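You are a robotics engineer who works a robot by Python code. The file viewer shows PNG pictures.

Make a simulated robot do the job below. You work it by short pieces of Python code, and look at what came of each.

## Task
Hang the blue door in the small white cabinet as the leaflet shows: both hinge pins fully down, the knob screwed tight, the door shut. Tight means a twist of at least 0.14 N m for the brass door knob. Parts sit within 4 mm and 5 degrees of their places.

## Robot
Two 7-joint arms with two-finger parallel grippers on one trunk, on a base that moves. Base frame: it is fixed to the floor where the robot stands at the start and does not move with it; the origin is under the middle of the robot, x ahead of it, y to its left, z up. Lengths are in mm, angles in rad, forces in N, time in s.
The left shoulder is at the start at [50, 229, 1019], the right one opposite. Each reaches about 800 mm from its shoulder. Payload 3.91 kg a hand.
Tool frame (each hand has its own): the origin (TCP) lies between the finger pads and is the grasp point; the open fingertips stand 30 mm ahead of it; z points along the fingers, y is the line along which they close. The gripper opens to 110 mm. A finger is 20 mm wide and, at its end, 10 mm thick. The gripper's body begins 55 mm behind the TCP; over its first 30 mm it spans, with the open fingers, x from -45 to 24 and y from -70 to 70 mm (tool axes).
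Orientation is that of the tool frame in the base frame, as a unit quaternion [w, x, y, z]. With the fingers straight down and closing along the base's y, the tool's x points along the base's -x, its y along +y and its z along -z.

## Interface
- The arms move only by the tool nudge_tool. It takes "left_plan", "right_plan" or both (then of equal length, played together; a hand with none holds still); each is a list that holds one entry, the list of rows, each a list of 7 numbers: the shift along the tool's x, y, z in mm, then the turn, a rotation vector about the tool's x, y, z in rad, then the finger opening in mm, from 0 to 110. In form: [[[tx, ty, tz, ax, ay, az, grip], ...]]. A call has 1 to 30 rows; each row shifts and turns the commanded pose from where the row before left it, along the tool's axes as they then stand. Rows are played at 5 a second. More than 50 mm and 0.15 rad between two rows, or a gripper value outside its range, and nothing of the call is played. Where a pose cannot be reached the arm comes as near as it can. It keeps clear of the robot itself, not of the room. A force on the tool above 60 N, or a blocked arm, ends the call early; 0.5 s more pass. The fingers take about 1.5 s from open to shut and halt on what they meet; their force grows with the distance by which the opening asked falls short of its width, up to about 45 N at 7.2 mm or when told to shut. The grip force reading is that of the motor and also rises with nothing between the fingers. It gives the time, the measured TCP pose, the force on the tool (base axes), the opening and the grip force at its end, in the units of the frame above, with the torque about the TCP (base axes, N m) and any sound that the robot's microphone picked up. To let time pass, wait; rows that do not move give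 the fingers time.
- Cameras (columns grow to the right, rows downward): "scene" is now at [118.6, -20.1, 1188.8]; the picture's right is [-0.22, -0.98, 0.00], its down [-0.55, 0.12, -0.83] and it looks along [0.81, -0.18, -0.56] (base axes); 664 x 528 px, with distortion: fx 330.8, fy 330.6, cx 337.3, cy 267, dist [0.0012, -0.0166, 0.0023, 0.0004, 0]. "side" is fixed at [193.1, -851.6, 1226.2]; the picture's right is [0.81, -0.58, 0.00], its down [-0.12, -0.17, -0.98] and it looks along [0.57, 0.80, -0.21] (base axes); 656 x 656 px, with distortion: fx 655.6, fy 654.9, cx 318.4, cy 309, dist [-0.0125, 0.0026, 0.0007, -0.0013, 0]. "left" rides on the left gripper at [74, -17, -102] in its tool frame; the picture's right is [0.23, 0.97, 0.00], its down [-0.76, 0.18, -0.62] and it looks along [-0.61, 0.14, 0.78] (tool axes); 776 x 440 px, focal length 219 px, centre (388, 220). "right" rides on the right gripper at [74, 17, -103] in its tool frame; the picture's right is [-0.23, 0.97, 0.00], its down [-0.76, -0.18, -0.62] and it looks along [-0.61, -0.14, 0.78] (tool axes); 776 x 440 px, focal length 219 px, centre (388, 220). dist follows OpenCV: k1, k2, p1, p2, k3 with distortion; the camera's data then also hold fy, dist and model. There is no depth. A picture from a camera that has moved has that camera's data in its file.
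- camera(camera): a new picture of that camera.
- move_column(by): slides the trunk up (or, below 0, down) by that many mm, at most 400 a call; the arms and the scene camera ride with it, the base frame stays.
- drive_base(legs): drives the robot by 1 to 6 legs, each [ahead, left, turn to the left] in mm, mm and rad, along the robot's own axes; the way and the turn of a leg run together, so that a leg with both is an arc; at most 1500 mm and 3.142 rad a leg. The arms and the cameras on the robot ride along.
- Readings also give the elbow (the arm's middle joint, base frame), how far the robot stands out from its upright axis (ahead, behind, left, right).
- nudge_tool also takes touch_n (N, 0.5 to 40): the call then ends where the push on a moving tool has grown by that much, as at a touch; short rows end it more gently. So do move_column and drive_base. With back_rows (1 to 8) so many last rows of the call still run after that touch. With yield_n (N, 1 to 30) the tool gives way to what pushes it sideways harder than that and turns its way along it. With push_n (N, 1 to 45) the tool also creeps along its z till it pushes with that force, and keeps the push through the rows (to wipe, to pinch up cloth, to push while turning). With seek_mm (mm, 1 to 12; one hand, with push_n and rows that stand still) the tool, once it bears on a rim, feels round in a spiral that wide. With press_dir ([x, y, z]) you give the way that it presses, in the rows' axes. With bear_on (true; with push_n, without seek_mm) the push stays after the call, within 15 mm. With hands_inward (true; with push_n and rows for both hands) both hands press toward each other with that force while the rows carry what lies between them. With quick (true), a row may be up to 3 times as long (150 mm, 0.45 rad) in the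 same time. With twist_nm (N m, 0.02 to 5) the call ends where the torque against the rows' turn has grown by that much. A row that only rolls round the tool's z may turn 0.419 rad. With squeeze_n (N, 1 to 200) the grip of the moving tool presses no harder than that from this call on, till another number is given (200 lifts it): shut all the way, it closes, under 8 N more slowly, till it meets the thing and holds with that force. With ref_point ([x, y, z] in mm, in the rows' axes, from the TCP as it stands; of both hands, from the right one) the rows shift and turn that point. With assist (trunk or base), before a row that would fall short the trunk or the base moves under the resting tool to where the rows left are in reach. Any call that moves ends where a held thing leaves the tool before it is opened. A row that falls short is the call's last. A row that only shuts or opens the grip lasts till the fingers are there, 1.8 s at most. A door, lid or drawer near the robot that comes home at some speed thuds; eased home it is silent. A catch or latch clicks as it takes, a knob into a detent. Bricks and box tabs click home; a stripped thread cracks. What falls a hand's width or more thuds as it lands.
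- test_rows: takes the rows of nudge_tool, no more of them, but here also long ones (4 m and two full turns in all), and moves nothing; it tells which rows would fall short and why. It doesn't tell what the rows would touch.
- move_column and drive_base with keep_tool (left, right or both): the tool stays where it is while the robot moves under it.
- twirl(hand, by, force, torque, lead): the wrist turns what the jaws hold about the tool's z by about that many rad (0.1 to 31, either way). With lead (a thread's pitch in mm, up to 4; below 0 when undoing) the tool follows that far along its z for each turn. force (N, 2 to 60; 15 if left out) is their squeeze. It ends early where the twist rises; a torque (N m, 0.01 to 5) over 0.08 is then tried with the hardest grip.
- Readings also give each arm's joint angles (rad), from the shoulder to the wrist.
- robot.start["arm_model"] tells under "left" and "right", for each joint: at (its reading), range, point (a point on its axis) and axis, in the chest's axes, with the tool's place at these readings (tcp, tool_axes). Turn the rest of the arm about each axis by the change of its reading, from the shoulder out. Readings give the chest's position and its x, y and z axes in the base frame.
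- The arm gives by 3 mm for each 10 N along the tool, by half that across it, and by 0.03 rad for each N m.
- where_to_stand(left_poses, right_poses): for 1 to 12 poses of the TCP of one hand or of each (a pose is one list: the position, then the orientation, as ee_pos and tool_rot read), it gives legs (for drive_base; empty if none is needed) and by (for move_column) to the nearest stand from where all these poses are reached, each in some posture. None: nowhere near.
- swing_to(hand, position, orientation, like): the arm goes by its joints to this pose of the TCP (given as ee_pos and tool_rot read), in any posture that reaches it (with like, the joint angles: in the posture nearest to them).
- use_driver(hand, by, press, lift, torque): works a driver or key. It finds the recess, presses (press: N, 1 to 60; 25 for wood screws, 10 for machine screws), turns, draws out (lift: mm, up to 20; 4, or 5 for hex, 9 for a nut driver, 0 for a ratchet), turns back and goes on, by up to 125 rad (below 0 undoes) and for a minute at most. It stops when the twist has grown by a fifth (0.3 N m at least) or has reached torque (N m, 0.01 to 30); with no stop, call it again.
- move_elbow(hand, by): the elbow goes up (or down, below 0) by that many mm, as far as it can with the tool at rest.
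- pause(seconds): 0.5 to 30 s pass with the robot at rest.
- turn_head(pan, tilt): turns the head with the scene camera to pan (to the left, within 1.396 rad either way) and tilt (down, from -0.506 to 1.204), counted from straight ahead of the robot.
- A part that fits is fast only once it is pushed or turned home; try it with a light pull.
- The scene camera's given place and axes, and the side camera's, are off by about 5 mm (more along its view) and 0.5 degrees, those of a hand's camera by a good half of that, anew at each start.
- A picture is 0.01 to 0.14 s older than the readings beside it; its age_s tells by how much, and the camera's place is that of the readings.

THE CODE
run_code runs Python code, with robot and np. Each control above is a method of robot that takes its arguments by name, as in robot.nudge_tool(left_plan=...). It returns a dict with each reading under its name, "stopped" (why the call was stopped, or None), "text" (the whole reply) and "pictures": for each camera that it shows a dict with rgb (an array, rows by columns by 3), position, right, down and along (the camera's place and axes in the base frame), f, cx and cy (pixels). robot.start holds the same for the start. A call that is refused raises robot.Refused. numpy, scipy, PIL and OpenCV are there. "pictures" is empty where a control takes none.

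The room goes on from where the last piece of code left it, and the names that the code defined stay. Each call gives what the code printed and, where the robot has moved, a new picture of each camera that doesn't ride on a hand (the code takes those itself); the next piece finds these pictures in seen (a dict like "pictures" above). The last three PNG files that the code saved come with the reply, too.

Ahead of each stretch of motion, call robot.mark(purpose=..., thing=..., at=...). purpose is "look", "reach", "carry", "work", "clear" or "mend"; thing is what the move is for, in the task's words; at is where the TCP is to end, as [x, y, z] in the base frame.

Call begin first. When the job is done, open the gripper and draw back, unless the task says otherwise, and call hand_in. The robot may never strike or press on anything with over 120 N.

Request:
begin()

```text
The code runs in /workdir/runs/start0.
time: 0.0
left_ee_pos: [381.4, 169.1, 1212.5]
left_tool_rot: [0.001, 0.0, 1.0, 0.0]
left_ft_force: [-0.5, 0.0, 0.3]
left_moment: [0.0, -0.04, 0.01]
left_gripper_width: 110.0
left_finger_force: 0.0
left_joint angles: [2.627, 0.489, -1.902, 1.297, -0.724, 2.011, -2.297]
left_elbow: [195.0, 359.4, 1264.4]
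right_ee_pos: [312.9, -161.9, 1223.6]
right_tool_rot: [0.0, 0.0, 1.0, 0.001]
right_ft_force: [-0.6, -1.0, -0.1]
right_moment: [0.01, 0.0, 0.01]
right_gripper_width: 110.1
right_finger_force: 0.1
right_joint angles: [2.759, 0.552, -1.883, 1.471, -0.59, 2.011, -2.155]
right_elbow: [156.6, -374.4, 1271.3]
trunk travel left (down, up): [-239.0, 264.0]
robot x, y, heading: [-1.8, -0.2, -0.001]
stands out: [429.0, 295.0, 430.0, 446.0]
chest position: [-0.3, 0.2, 1019.7]
chest axes: [[1.0, 0.0, 0.0], [0.0, 1.0, 0.0], [0.0, 0.0, 1.0]]
head pan, tilt: [-0.222, 0.595]
at 0 s; pictures: scene, side
```

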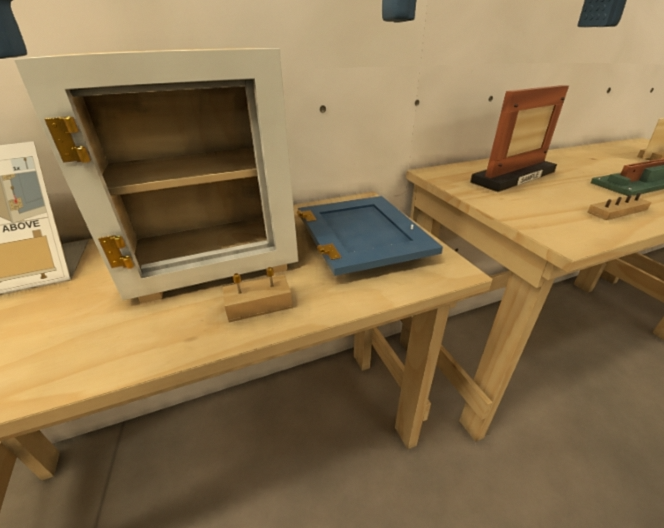

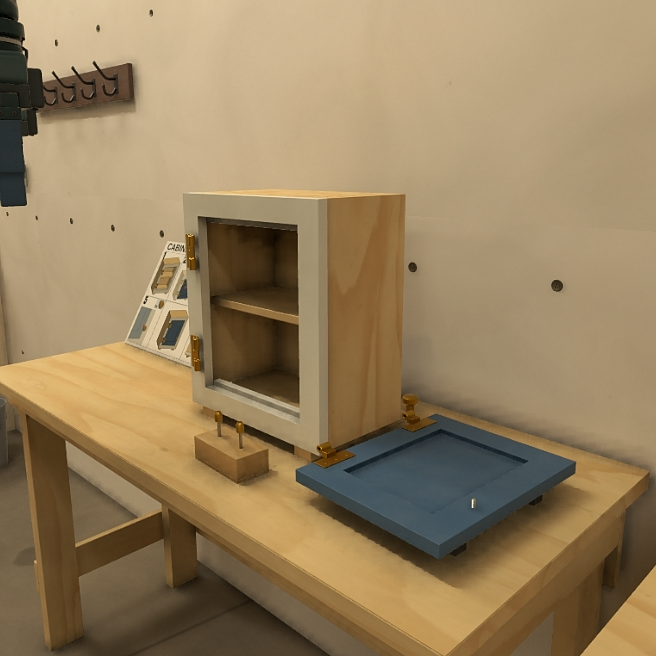

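```python
import numpy as np, cv2, json
from PIL import Image
print(robot.start.keys())
print(robot.start['text'])
print(robot.start['arm_model'])
for k,v in robot.start['pictures'].items():
    print(k,{a:b for a,b in v.items() if a!='rgb'})
def save(p,name,box=None,s=1):
    im=p['rgb'] if isinstance(p,dict) else p
    if box is not None: im=im[box[1]:box[3],box[0]:box[2]]
    if s!=1: im=cv2.resize(im,None,fx=s,fy=s,interpolation=cv2.INTER_CUBIC)
    Image.fromarray(im).save(name)
P0=robot.start['pictures']
L=robot.camera(camera='left'); R=robot.camera(camera='right')
print(L.keys())
save(L['pictures']['left'],'l.png',s=1.5);save(R['pictures']['right'],'r.png',s=1.5)
save(P0['side'],'s.png',(100,170,600,580),3)
```

```text
dict_keys(['stopped', 'text', 'time', 'left_ee_pos', 'left_tool_rot', 'left_ft_force', 'left_moment', 'left_gripper_width', 'left_finger_force', 'left_joint angles', 'left_elbow', 'right_ee_pos', 'right_tool_rot', 'right_ft_force', 'right_moment', 'right_gripper_width', 'right_finger_force', 'right_joint angles', 'right_elbow', 'trunk travel left (down, up)', 'robot x, y, heading', 'stands out', 'chest position', 'chest axes', 'head pan, tilt', 'pictures', 'arm_model'])
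time: 0.0
left_ee_pos: [381.4, 169.1, 1212.5]
left_tool_rot: [0.001, 0.0, 1.0, 0.0]
left_ft_force: [-0.5, 0.0, 0.3]
left_moment: [0.0, -0.04, 0.01]
left_gripper_width: 110.0
left_finger_force: 0.0
left_joint angles: [2.627, 0.489, -1.902, 1.297, -0.724, 2.011, -2.297]
left_elbow: [195.0, 359.4, 1264.4]
right_ee_pos: [312.9, -161.9, 1223.6]
right_tool_rot: [0.0, 0.0, 1.0, 0.001]
right_ft_force: [-0.6, -1.0, -0.1]
right_moment: [0.01, 0.0, 0.01]
right_gripper_width: 110.1
right_finger_force: 0.1
right_joint angles: [2.759, 0.552, -1.883, 1.471, -0.59, 2.011, -2.155]
right_elbow: [156.6, -374.4, 1271.3]
trunk travel left (down, up): [-239.0, 264.0]
robot x, y, heading: [-1.8, -0.2, -0.001]
stands out: [429.0, 295.0, 430.0, 446.0]
chest position: [-0.3, 0.2, 1019.7]
chest axes: [[1.0, 0.0, 0.0], [0.0, 1.0, 0.0], [0.0, 0.0, 1.0]]
head pan, tilt: [-0.222, 0.595]
{'left': {'at': [2.62672, 0.48869, -1.90241, 1.29643, -0.72396, 2.00992, -2.2972], 'range': [[-1.15192, 2.96706], [-0.40143, 2.56563], [-2.56563, 2.56563], [0.03491, 2.51327], [-2.86234, 2.86234], [-2.00713, 2.00713], [-3.00197, 3.00197]], 'point': [[50.0, 164.6, 0.0], [50.0, 229.0, 0.0], [90.4, 272.7, 71.5], [194.8, 357.9, 242.8], [258.1, 306.5, 297.2], [380.7, 168.5, 384.1], [380.8, 168.5, 329.1]], 'axis': [[0.0, -1.0, 0.0], [-0.8704, 0.0, 0.4924], [-0.4347, -0.4695, -0.7685], [0.7477, 0.2874, -0.5986], [-0.6009, 0.6764, -0.4259], [0.7473, 0.6645, 0.0009], [-0.0012, 0.0, 1.0]], 'slides': [False, False, False, False, False, False, False], 'tcp': [381.0, 168.5, 194.1], 'tool_axes': [[-1.0, -0.0004, -0.0012], [-0.0004, 1.0, 0.0], [0.0012, 0.0, -1.0]]}, 'right': {'at': [2.75937, 0.55187, -1.88304, 1.47096, -0.58992, 2.00992, -2.15583], 'range': [[-1.15192, 2.96706], [-0.40143, 2.56563], [-2.56563, 2.56563], [0.03491, 2.51327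], [-2.86234, 2.86234], [-2.00713, 2.00713], [-3.00197, 3.00197]], 'point': [[50.0, -164.6, 0.0], [50.0, -229.0, 0.0], [79.5, -277.8, 73.5], [157.9, -375.3, 251.9], [211.3, -315.0, 307.8], [313.4, -161.2, 394.6], [313.3, -161.1, 339.6]], 'axis': [[0.0, -1.0, 0.0], [0.9279, 0.0, -0.3729], [0.3175, -0.5244, 0.7901], [-0.8229, 0.2616, 0.5043], [0.5004, 0.7541, 0.4254], [-0.8335, 0.5525, 0.0012], [-0.0008, 0.0009, -1.0]], 'slides': [False, False, False, False, False, False, False], 'tcp': [313.2, -161.0, 204.6], 'tool_axes': [[-1.0, 0.0003, 0.0008], [0.0003, 1.0, 0.0009], [-0.0008, 0.0009, -1.0]]}}
scene {'position': array([ 118.6,  -20.1, 1188.8]), 'right': array([-0.2196, -0.9756,  0.    ]), 'down': array([-0.5465,  0.123 , -0.8284]), 'along': array([ 0.8082, -0.1819, -0.5602]), 'f': 330.8, 'cx': 337.3, 'cy': 267.0, 'fy': 330.6, 'dist': array([ 0.0012, -0.0166,  0.0023,  0.0004,  0.    ]), 'model': 'radial', 'age_s': 0.039}
right {'position': array([ 238.7, -143.8, 1326.3]), 'right': array([ 2.279e-01,  9.737e-01, -2.000e-04]), 'down': array([ 0.7628, -0.1784,  0.6214]), 'along': array([ 0.605 , -0.1418, -0.7835]), 'f': 219.2, 'cx': 388.0, 'cy': 220.0, 'age_s': 0.044}
left {'position': array([ 307.7,  152.8, 1316.6]), 'right': array([-2.268e-01,  9.740e-01, -3.000e-04]), 'down': array([0.7608, 0.1774, 0.6243]), 'along': array([ 0.6082,  0.1414, -0.7811]), 'f': 219.2, 'cx': 388.0, 'cy': 220.0, 'age_s': 0.037}
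side {'position': array([ 193.1, -851.6, 1226.2]), 'right': array([ 0.8145, -0.5801,  0.    ]), 'down': array([-0.1239, -0.174 , -0.9769]), 'along': array([ 0.5667,  0.7957, -0.2136]), 'f': 655.6, 'cx': 318.4, 'cy': 309.0, 'fy': 654.9, 'dist': array([-0.0125,  0.0026,  0.0007, -0.0013,  0.    ]), 'model': 'radial', 'age_s': 0.108}
dict_keys(['stopped', 'text', 'taken', 'pictures'])
at 0 s; pictures: l.png, r.png, s.png
```

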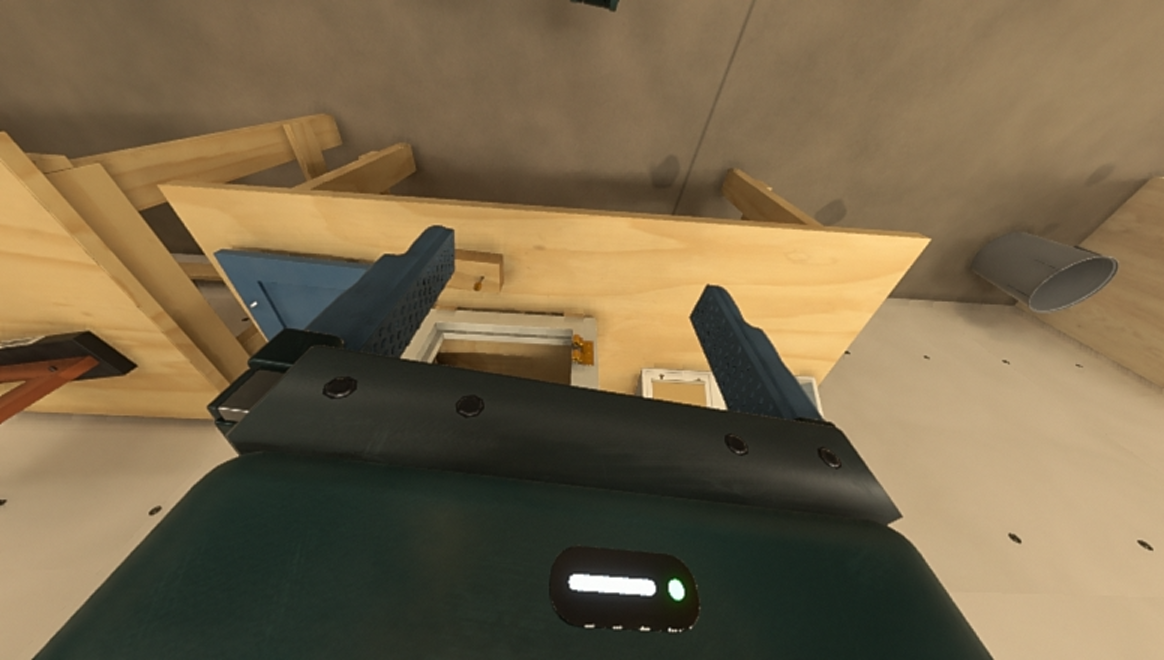

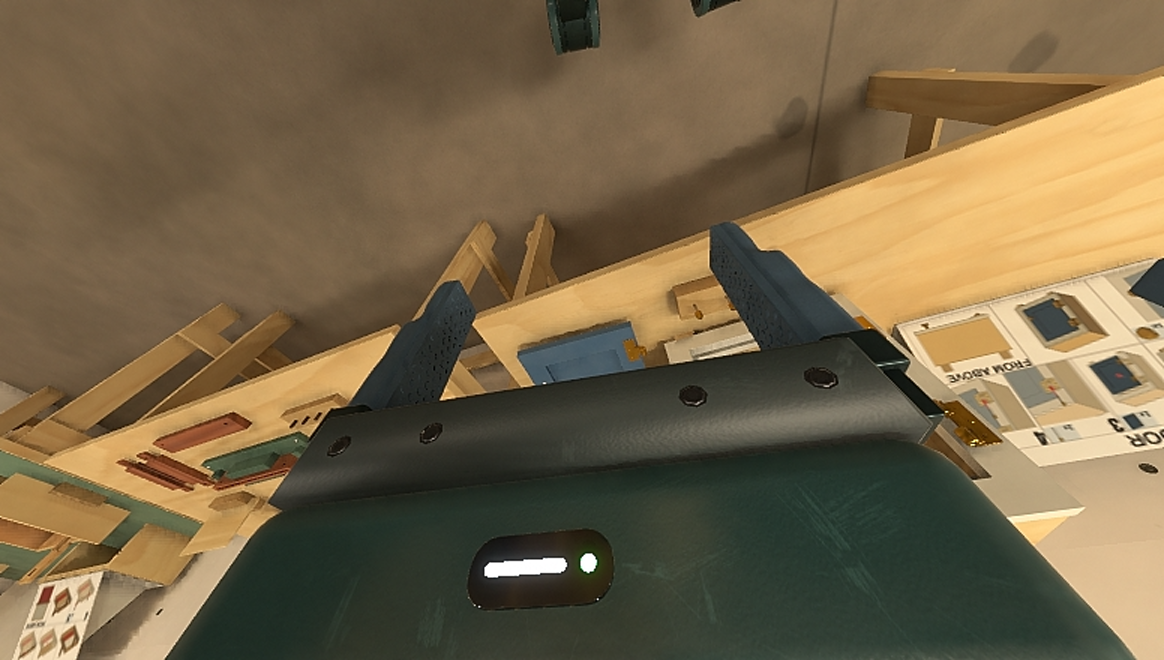

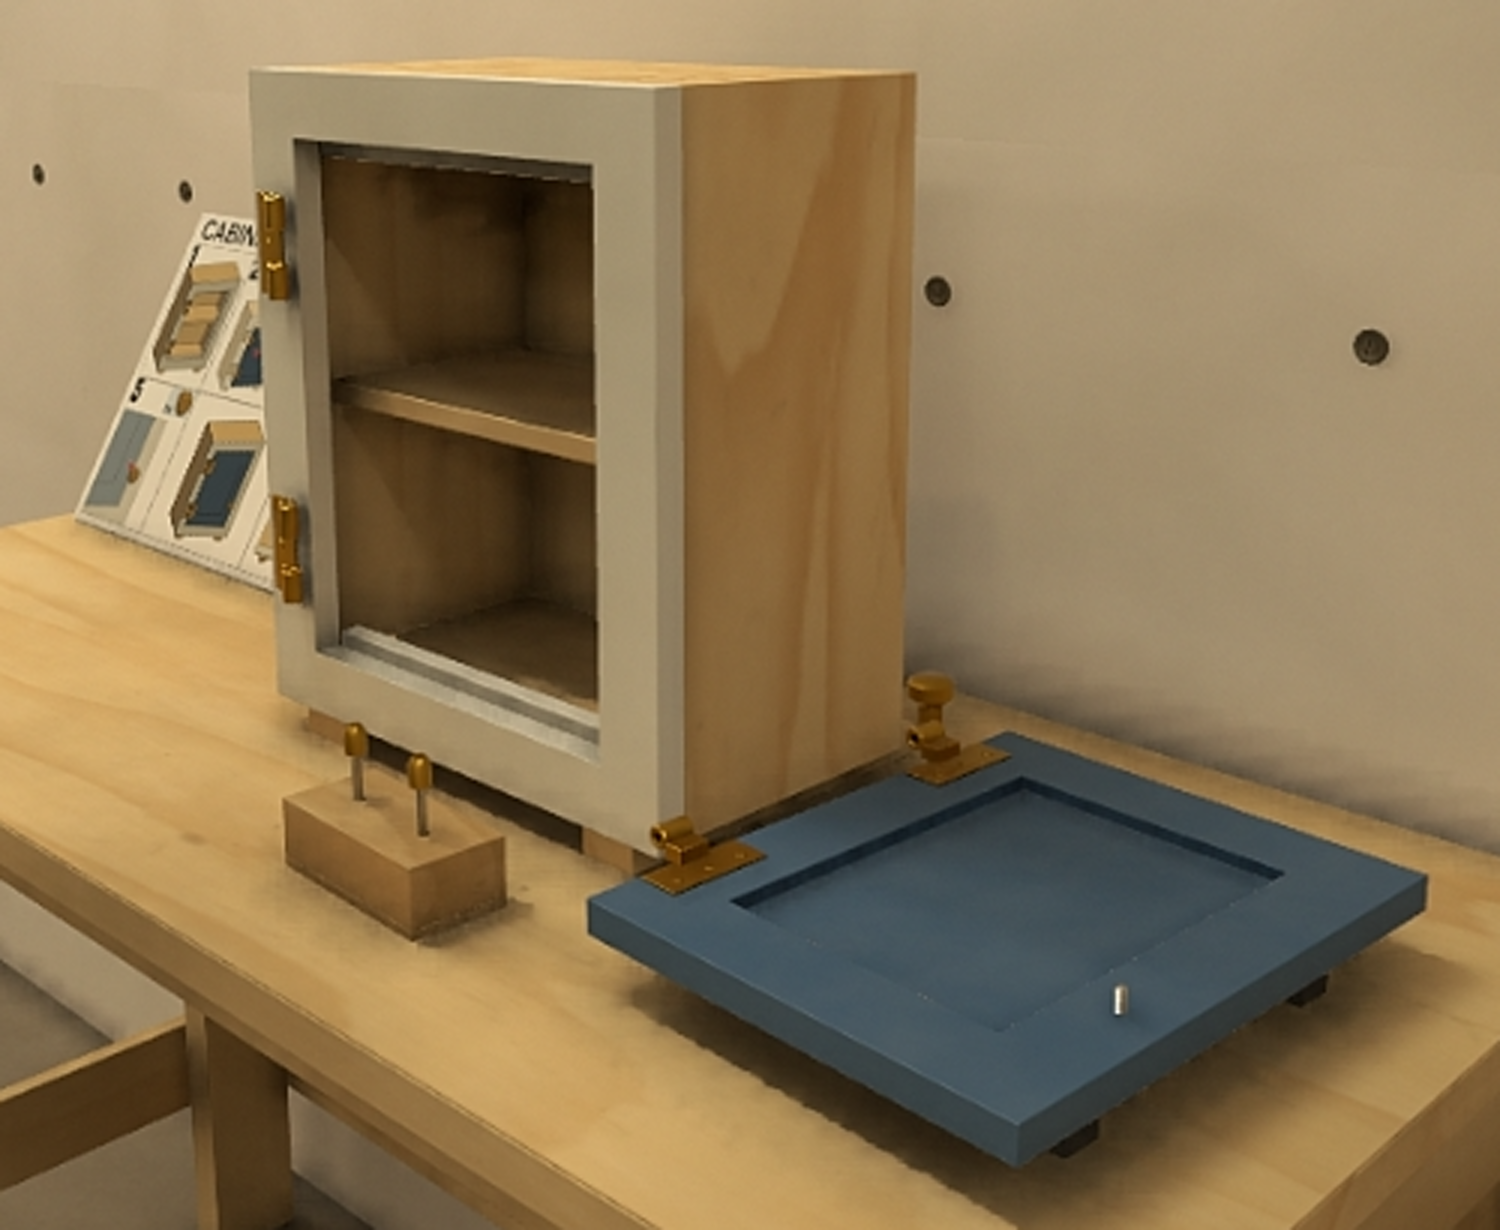

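```python
save(P0['scene'],'sc0.png',(0,30,480,340),3)
robot.mark(purpose='look',thing='leaflet',at=[381,169,1212])
r=robot.turn_head(pan=0.40,tilt=0.40)
print(r['text'])
S1=robot.camera(camera='scene')['pictures']['scene']
save(S1,'sc1.png',s=2)
```

```text
time: 1.4
left_ee_pos: [381.4, 169.1, 1212.5]
left_tool_rot: [0.001, 0.0, 1.0, 0.0]
left_ft_force: [0.1, -0.4, 0.3]
left_moment: [-0.01, 0.03, 0.01]
left_gripper_width: 110.0
left_finger_force: 0.0
left_joint angles: [2.627, 0.489, -1.902, 1.297, -0.724, 2.011, -2.297]
left_elbow: [195.0, 359.4, 1264.4]
right_ee_pos: [312.9, -161.9, 1223.6]
right_tool_rot: [0.0, 0.0, 1.0, 0.0]
right_ft_force: [1.1, 0.2, -0.1]
right_moment: [-0.06, -0.01, -0.01]
right_gripper_width: 110.1
right_finger_force: 0.1
right_joint angles: [2.759, 0.552, -1.883, 1.471, -0.59, 2.011, -2.155]
right_elbow: [156.6, -374.4, 1271.3]
trunk travel left (down, up): [-239.0, 264.0]
robot x, y, heading: [-1.8, -0.2, -0.001]
stands out: [429.0, 295.0, 430.0, 446.0]
chest position: [-0.3, 0.2, 1019.7]
chest axes: [[1.0, 0.0, 0.0], [0.0, 1.0, 0.0], [0.0, 0.0, 1.0]]
head pan, tilt: [0.398, 0.401]
at 1 s; pictures: scene, side, sc0.png, sc1.png
```

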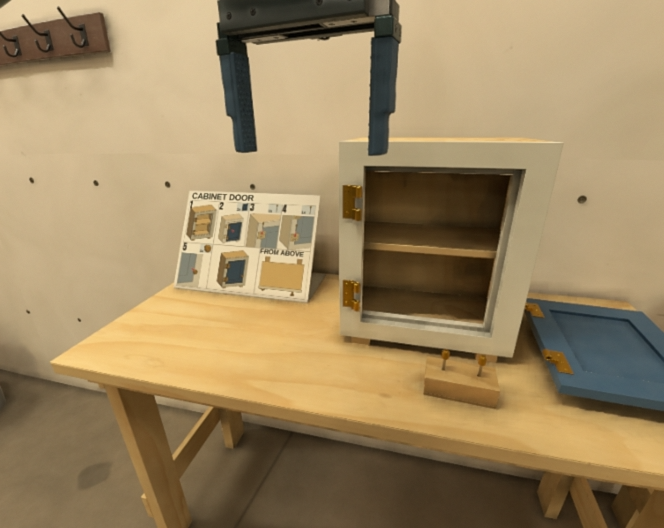

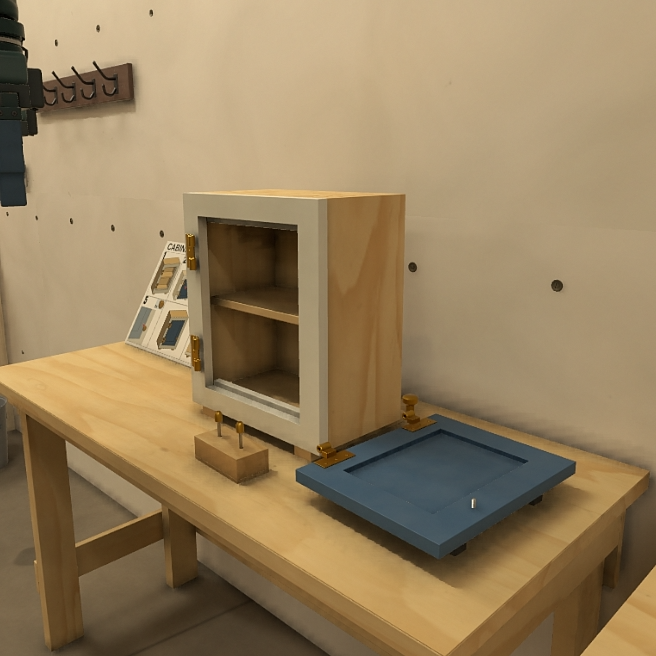

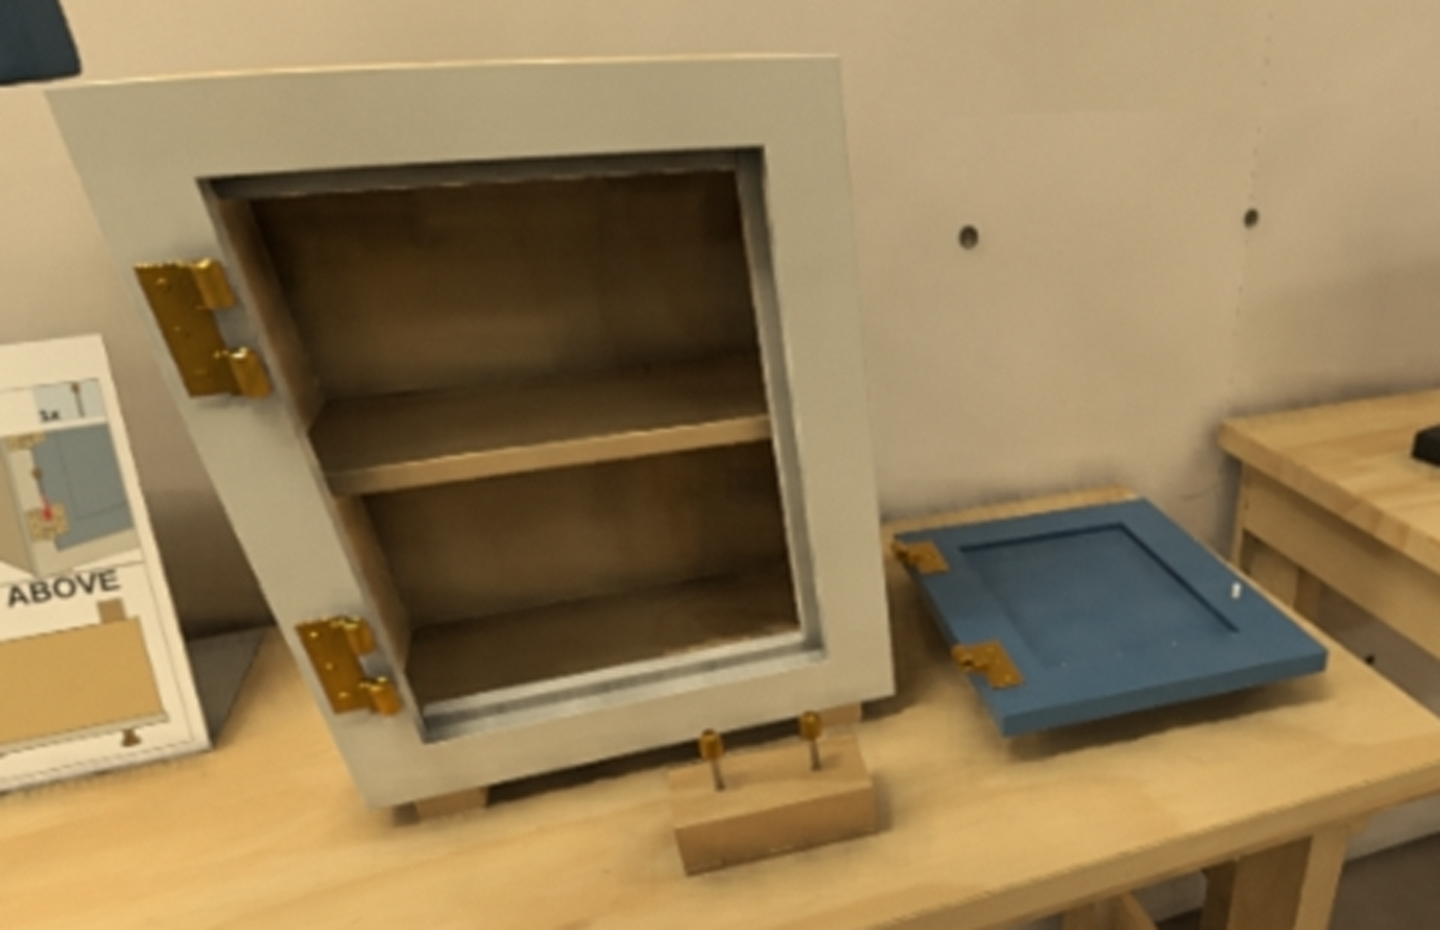

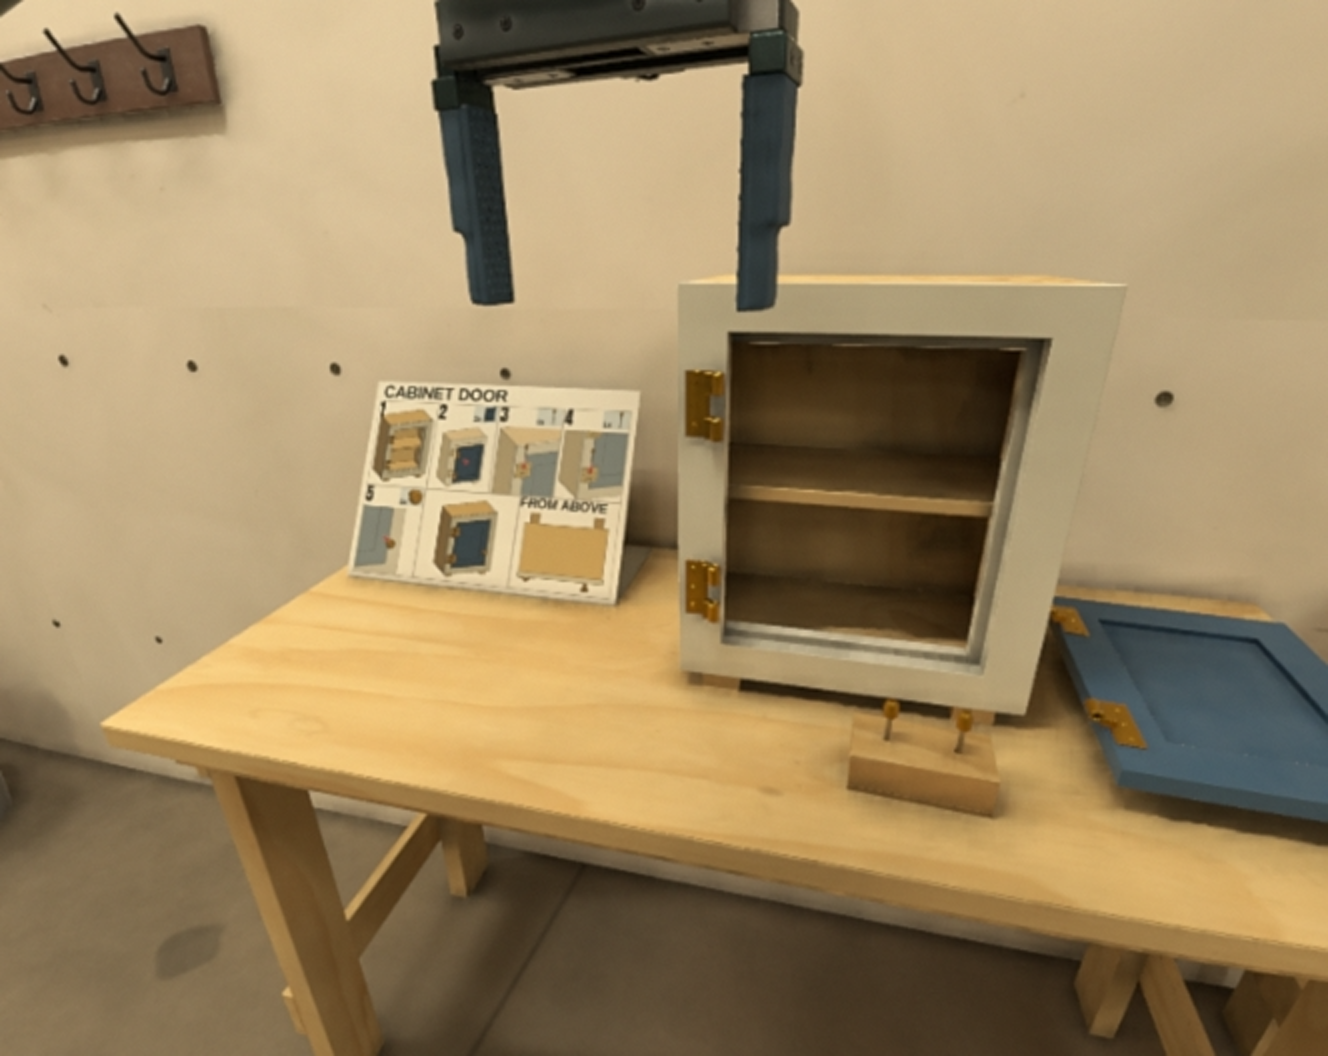

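```python
def shot(cam,n=4):
    ps=[robot.camera(camera=cam)['pictures'][cam] for _ in range(n)]
    p=dict(ps[-1]); p['rgb']=np.clip(np.mean([q['rgb'].astype(float) for q in ps],0)+.5,0,255).astype(np.uint8)
    return p
S1=shot('scene',6); D1=shot('side',6)
save(S1,'a.png',(165,180,335,310),8)
save(S1,'b.png',(325,130,664,420),4)
save(D1,'c.png',(170,340,450,500),5)
print({a:b for a,b in S1.items() if a!='rgb'})
```

```text
{'position': array([ 117.7,   37.2, 1207. ]), 'right': array([ 0.388 , -0.9217,  0.    ]), 'down': array([-0.3598, -0.1514, -0.9207]), 'along': array([ 0.8486,  0.3572, -0.3904]), 'f': 330.8, 'cx': 337.3, 'cy': 267.0, 'fy': 330.6, 'dist': array([ 0.0012, -0.0166,  0.0023,  0.0004,  0.    ]), 'model': 'radial', 'age_s': 0.049}
at 1 s; pictures: a.png, b.png, c.png
```

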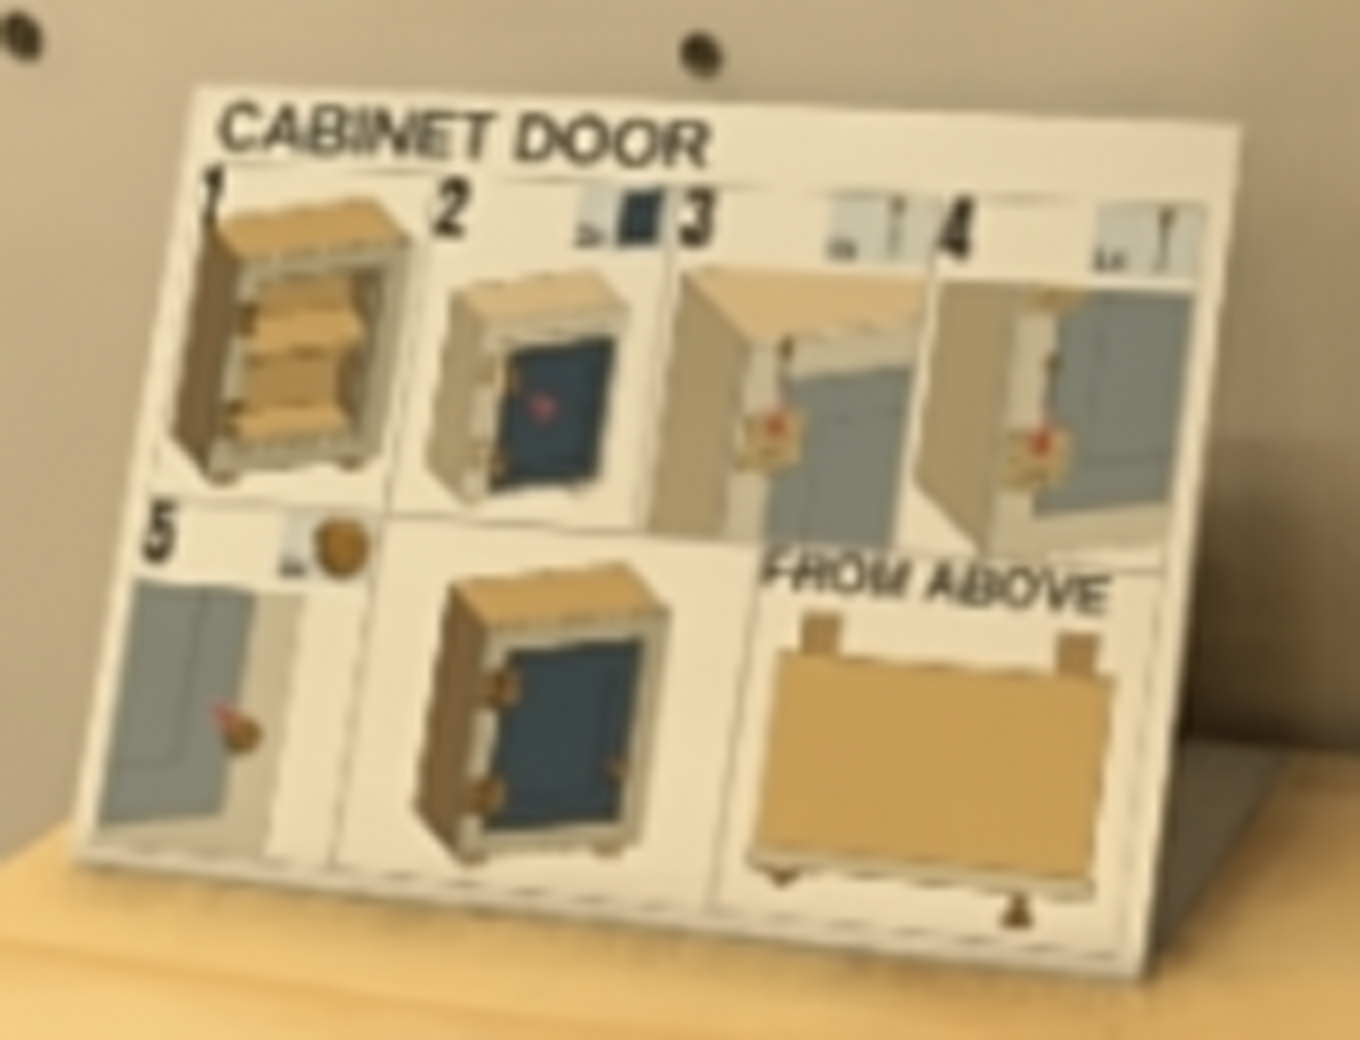

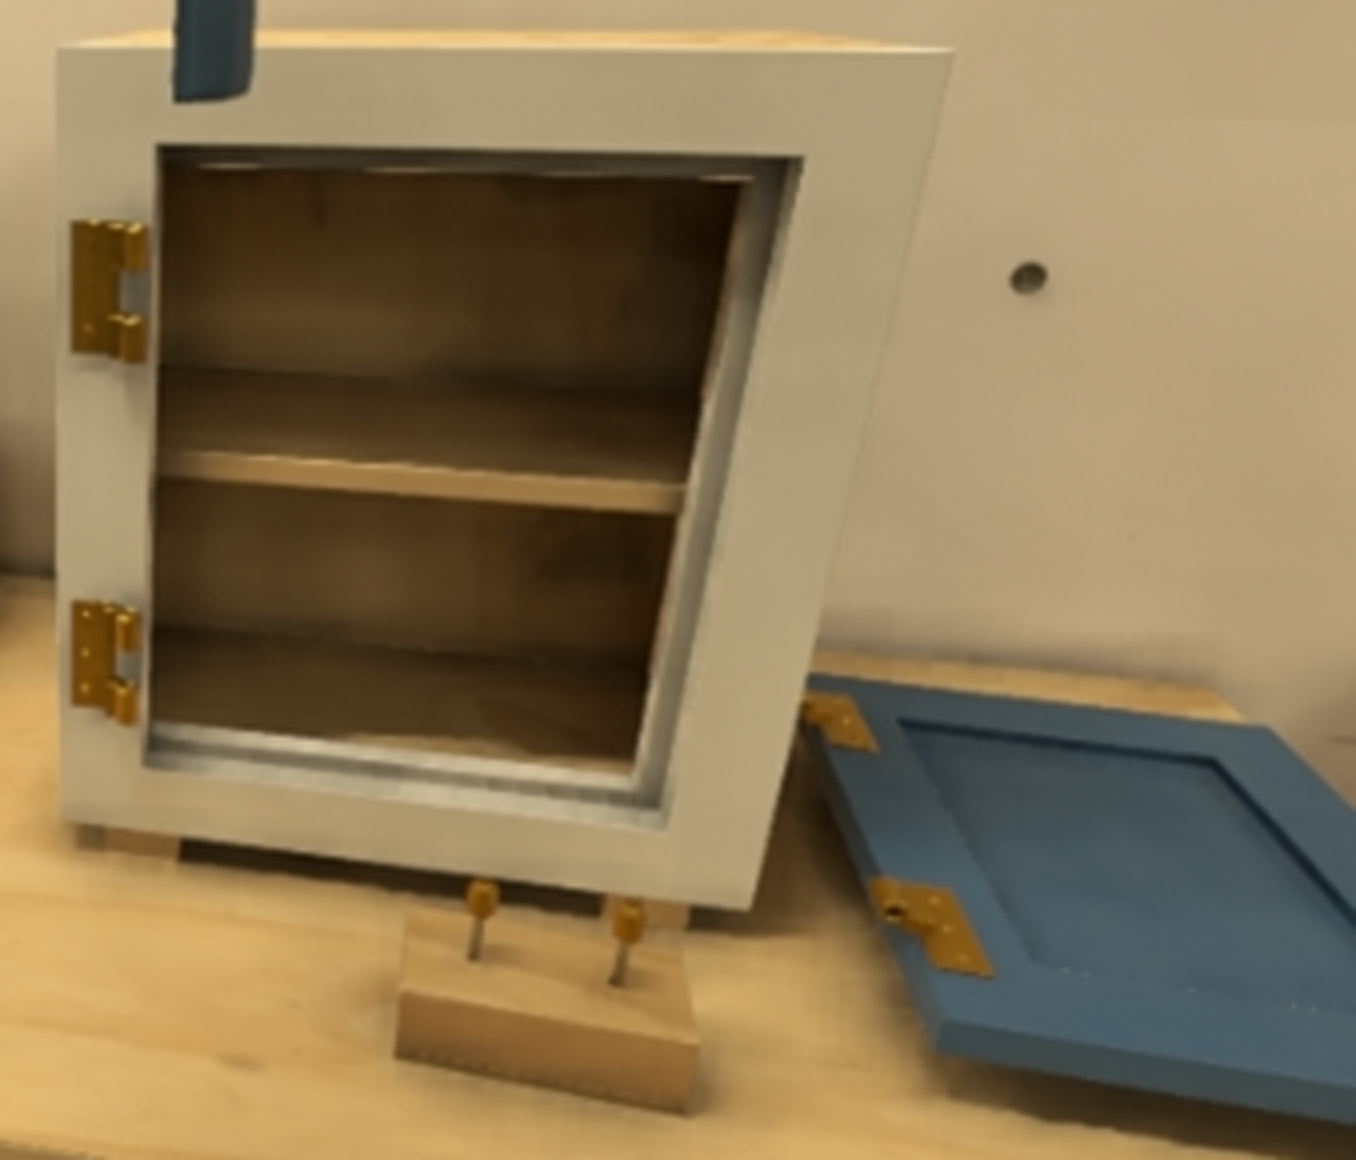

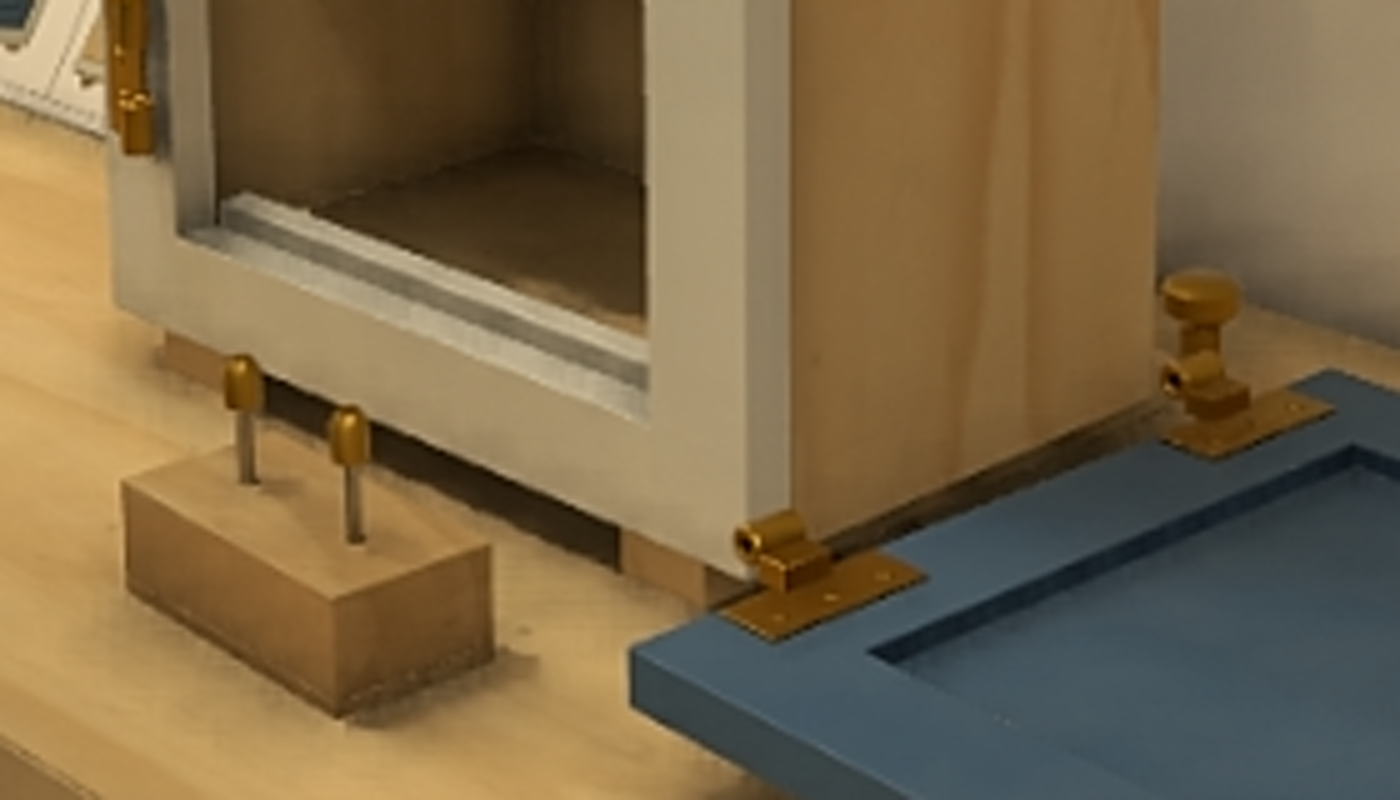

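```python
from scipy.spatial.transform import Rotation as Rot, Slerp
from scipy.optimize import least_squares
np.set_printoptions(precision=3,suppress=True,linewidth=160)
def Kd(p):
    return np.array([[p['f'],0,p['cx']],[0,p.get('fy',p['f']),p['cy']],[0,0,1.]]), np.array(p.get('dist',np.zeros(5)),float)
def Rc(p):
    M=np.array([p['right'],p['down'],p['along']]).T
    u,s,vt=np.linalg.svd(M); return u@vt
def ray(p,uv):
    K,d=Kd(p); x=cv2.undistortPoints(np.array([[uv]],float),K,d)[0,0]
    v=Rc(p)@np.array([x[0],x[1],1]); return np.array(p['position'],float),v/np.linalg.norm(v)
def proj(p,X):
    K,d=Kd(p); X=np.atleast_2d(np.array(X,float)); Y=(X-p['position'])@Rc(p)
    return cv2.projectPoints(Y,np.zeros(3),np.zeros(3),K,d)[0][:,0]
def tri(obs):
    A=np.zeros((3,3));b=np.zeros(3)
    for p,uv in obs:
        o,v=ray(p,uv); M=np.eye(3)-np.outer(v,v); A+=M;b+=M@o
    X=np.linalg.solve(A,b)
    return X,[np.round(proj(p,X)[0]-uv,1).tolist() for p,uv in obs]
def onplane(p,uv,pt,n=(0,0,1)):
    o,v=ray(p,uv); n=np.array(n,float)
    if np.isscalar(pt): pt=np.array([0,0,pt])
    return o+v*((pt-o)@n)/(v@n)
def U(b,s): return lambda x,y:(b[0]+x/s,b[1]+y/s)
S0=P0['scene']; d=U((100,170),3); s0=U((0,30),3); s1=U((325,130),4); d5=U((170,340),5)
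obs={
'TL':[(D1,d(250,69)),(S0,s0(46,91)),(S1,s1(57,48))],
'TR':[(D1,d(655,88)),(S0,s0(840,57)),(S1,s1(954,50))],
'BR':[(D1,d5(750,578)),(S0,s0(893,694)),(S1,s1(750,909))],
'BL':[(D1,d(278,692)),(S0,s0(368,808)),(S1,s1(62,821))],
'oTL':[(D1,d(294,139)),(S0,s0(197,177)),(S1,s1(157,144))],
'oTR':[(D1,d(592,164)),(S0,s0(764,146)),(S1,s1(805,156))],
'oBR':[(D1,d(599,762)),(S0,s0(826,657)),(S1,s1(665,828))],
'oBL':[(D1,d(316,650)),(S0,s0(427,743)),(S1,s1(144,766))],
'dNL':[(D1,d(588,897)),(S0,s0(1004,716)),(S1,s1(943,1018))],
'dNR':[(D1,d(1020,1125)),(S0,s0(1327,650))],
'dFR':[(D1,d(1427,873)),(S0,s0(1146,499)),(S1,s1(1268,727))],
'stud':[(D1,d(1121,987)),(S0,s0(1236,585))],
'pin1top':[(D1,d5(242,354)),(S1,s1(484,880)),(S0,s0(710,731))],
'pin2top':[(D1,d5(348,404)),(S1,s1(630,900)),(S0,s0(810,712))],
'pin1b':[(D1,d5(249,484)),(S1,s1(474,960)),(S0,s0(720,789))],
'pin2b':[(D1,d5(355,543)),(S1,s1(617,984)),(S0,s0(816,769))],
'blkNRb':[(D1,d5(337,716)),(S1,s1(688,1112)),(S0,s0(876,832))],
'blkNLb':[(D1,d5(127,590)),(S1,s1(396,1056)),(S0,s0(686,874))],
}
T={}
for k,o in obs.items():
    T[k],e=tri(o); print(k,T[k].round(1),e)
```

```text
TL [ 695.7  278.9 1180.5] [[-0.2, -1.4], [2.0, -0.0], [-1.1, 1.4]]
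TR [ 748.6  -71.2 1183.2] [[-0.2, -3.0], [1.6, 0.4], [-2.2, 2.4]]
BR [750.2 -73.6 781.4] [[-0.1, -0.3], [1.4, -0.6], [-1.8, 0.3]]
BL [693.9 274.6 778.5] [[-0.4, 0.4], [1.7, -0.3], [-1.1, -0.7]]
oTL [ 701.6  233.  1141.1] [[-0.1, -1.7], [2.3, 0.7], [-1.2, 1.1]]
oTR [ 741.5  -26.8 1143.1] [[-0.1, -2.2], [1.8, 0.4], [-2.1, 1.6]]
oBR [743.4 -27.6 822. ] [[0.2, -1.1], [1.6, 0.1], [-1.8, 0.1]]
oBL [701.2 229.5 819.1] [[-0.2, 0.1], [1.1, -0.7], [-0.9, 0.2]]
dNL [ 662.1 -138.7  809.3] [[-0.1, -0.1], [0.8, -0.3], [-1.2, 0.0]]
dNR [ 690.6 -390.6  809.9] [[0.5, -1.3], [0.2, 0.7]]
dFR [ 999.9 -356.9  813.4] [[0.2, -0.9], [0.7, -0.5], [-1.3, 0.9]]
stud [ 784.  -356.4  821.9] [[0.4, -1.0], [0.1, 0.5]]
pin1top [637.5  48.7 842.5] [[-0.1, -0.1], [-0.9, -0.2], [1.0, -0.2]]
pin2top [643.4 -11.2 844.2] [[0.1, -0.3], [-0.9, 0.5], [0.7, -0.4]]
pin1b [638.3  48.8 797.7] [[-0.2, -0.1], [-1.6, -0.2], [1.6, -0.4]]
pin2b [644.4 -11.6 798.7] [[0.1, -0.6], [-1.7, 0.1], [1.5, -0.3]]
blkNRb [618.2 -45.5 761.9] [[-0.1, -0.3], [-2.4, 0.1], [1.9, -0.7]]
blkNLb [606.1  74.8 759.8] [[-0.1, -0.2], [-1.5, -0.3], [1.6, -0.3]]
at 1 s; pictures: none, as the robot has not moved
```

```python
def grid(p,name,box,s,pts=None,step=10,lines=None):
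    im=cv2.resize(p['rgb'][box[1]:box[3],box[0]:box[2]],None,fx=s,fy=s,interpolation=cv2.INTER_CUBIC).copy()
    for u in range((box[0]//step+1)*step,box[2],step):
        x=int((u-box[0])*s); cv2.line(im,(x,0),(x,8),(255,255,255),1); cv2.putText(im,str(u),(x-12,20),0,0.4,(255,255,255),1)
    for v in range((box[1]//step+1)*step,box[3],step):
        y=int((v-box[1])*s); cv2.line(im,(0,y),(8,y),(255,255,255),1); cv2.putText(im,str(v),(10,y+4),0,0.4,(255,255,255),1)
    f=lambda uv:(int(round(((uv[0]-box[0])*s-.5)*16)),int(round(((uv[1]-box[1])*s-.5)*16)))
    if pts is not None:
        for uv in proj(p,pts): cv2.circle(im,f(uv),40,(255,0,0),1,cv2.LINE_AA,4)
    if lines is not None:
        for ln in lines:
            ln=np.array(ln,float)
            q=np.concatenate([np.linspace(a,b,8) for a,b in zip(ln[:-1],ln[1:])])
            dep=(q-p['position'])@p['along']; uv=proj(p,q)
            for i in range(len(q)-1):
                if dep[i]>20 and dep[i+1]>20 and abs(uv[i:i+2]).max()<3000: cv2.line(im,f(uv[i]),f(uv[i+1]),(0,255,0),1,cv2.LINE_AA,4)
    if name: Image.fromarray(im).save(name)
    return im
print('table NR',onplane(S0,(492,280),761)); print('table NL',onplane(S1,(51,362),760)); print('table FR',onplane(S0,(374,192),762),onplane(D1,(651,474),762))
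print('table right edge',onplane(D1,(490,630),762),onplane(D1,(600,525),762))
print('front',onplane(S0,(0,428),760))
for z in (760,780,800): print('other table',onplane(S0,(406,171),z),onplane(S0,(560,264),z),onplane(D1,(655,592),z),onplane(D1,(597,655),z))
for z in (785,795,805,815): print('knob top',onplane(D1,d5(1202,282),z))
print('cab back', onplane(D1,d(916,73),T['TR'],(0.154,-0.988,0)))
print('leg', onplane(S0,(410,447),0), onplane(S0,(362,372),0), onplane(S0,(476,440),0))
grid(D1,'a.png',(400,440,656,656),5,step=20)
grid(D1,'b.png',(380,380,450,440),16)
grid(S0,'c.png',(280,160,580,340),5,step=20)
```

```text
table NR [ 612.817 -477.479  761.   ]
table NL [394.    800.446 760.   ]
table FR [1160.481 -385.193  762.   ] [1151.285 -392.358  762.   ]
table right edge [ 674.778 -478.66   762.   ] [ 951.583 -429.969  762.   ]
front [456.738 377.856 760.   ]
other table [1357.119 -585.252  760.   ] [ 635.839 -673.943  760.   ] [ 875.701 -544.529  760.   ] [ 733.903 -561.902  760.   ]
other table [1299.353 -558.892  780.   ] [ 611.714 -643.446  780.   ] [ 846.418 -557.702  780.   ] [ 710.703 -574.33   780.   ]
other table [1241.586 -532.533  800.   ] [ 587.589 -612.95   800.   ] [ 817.134 -570.876  800.   ] [ 687.502 -586.758  800.   ]
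knob top [1045.386   34.557  785.   ]
knob top [1026.069   14.472  795.   ]
knob top [1006.751   -5.613  805.   ]
knob top [987.434 -25.699 815.   ]
cab back [ 947.63   -40.159 1180.361]
leg [ 663.795 -407.488    0.   ] [1012.522 -331.677    0.   ] [ 634.313 -650.6      0.   ]
at 1 s; pictures: a.png, b.png, c.png
```

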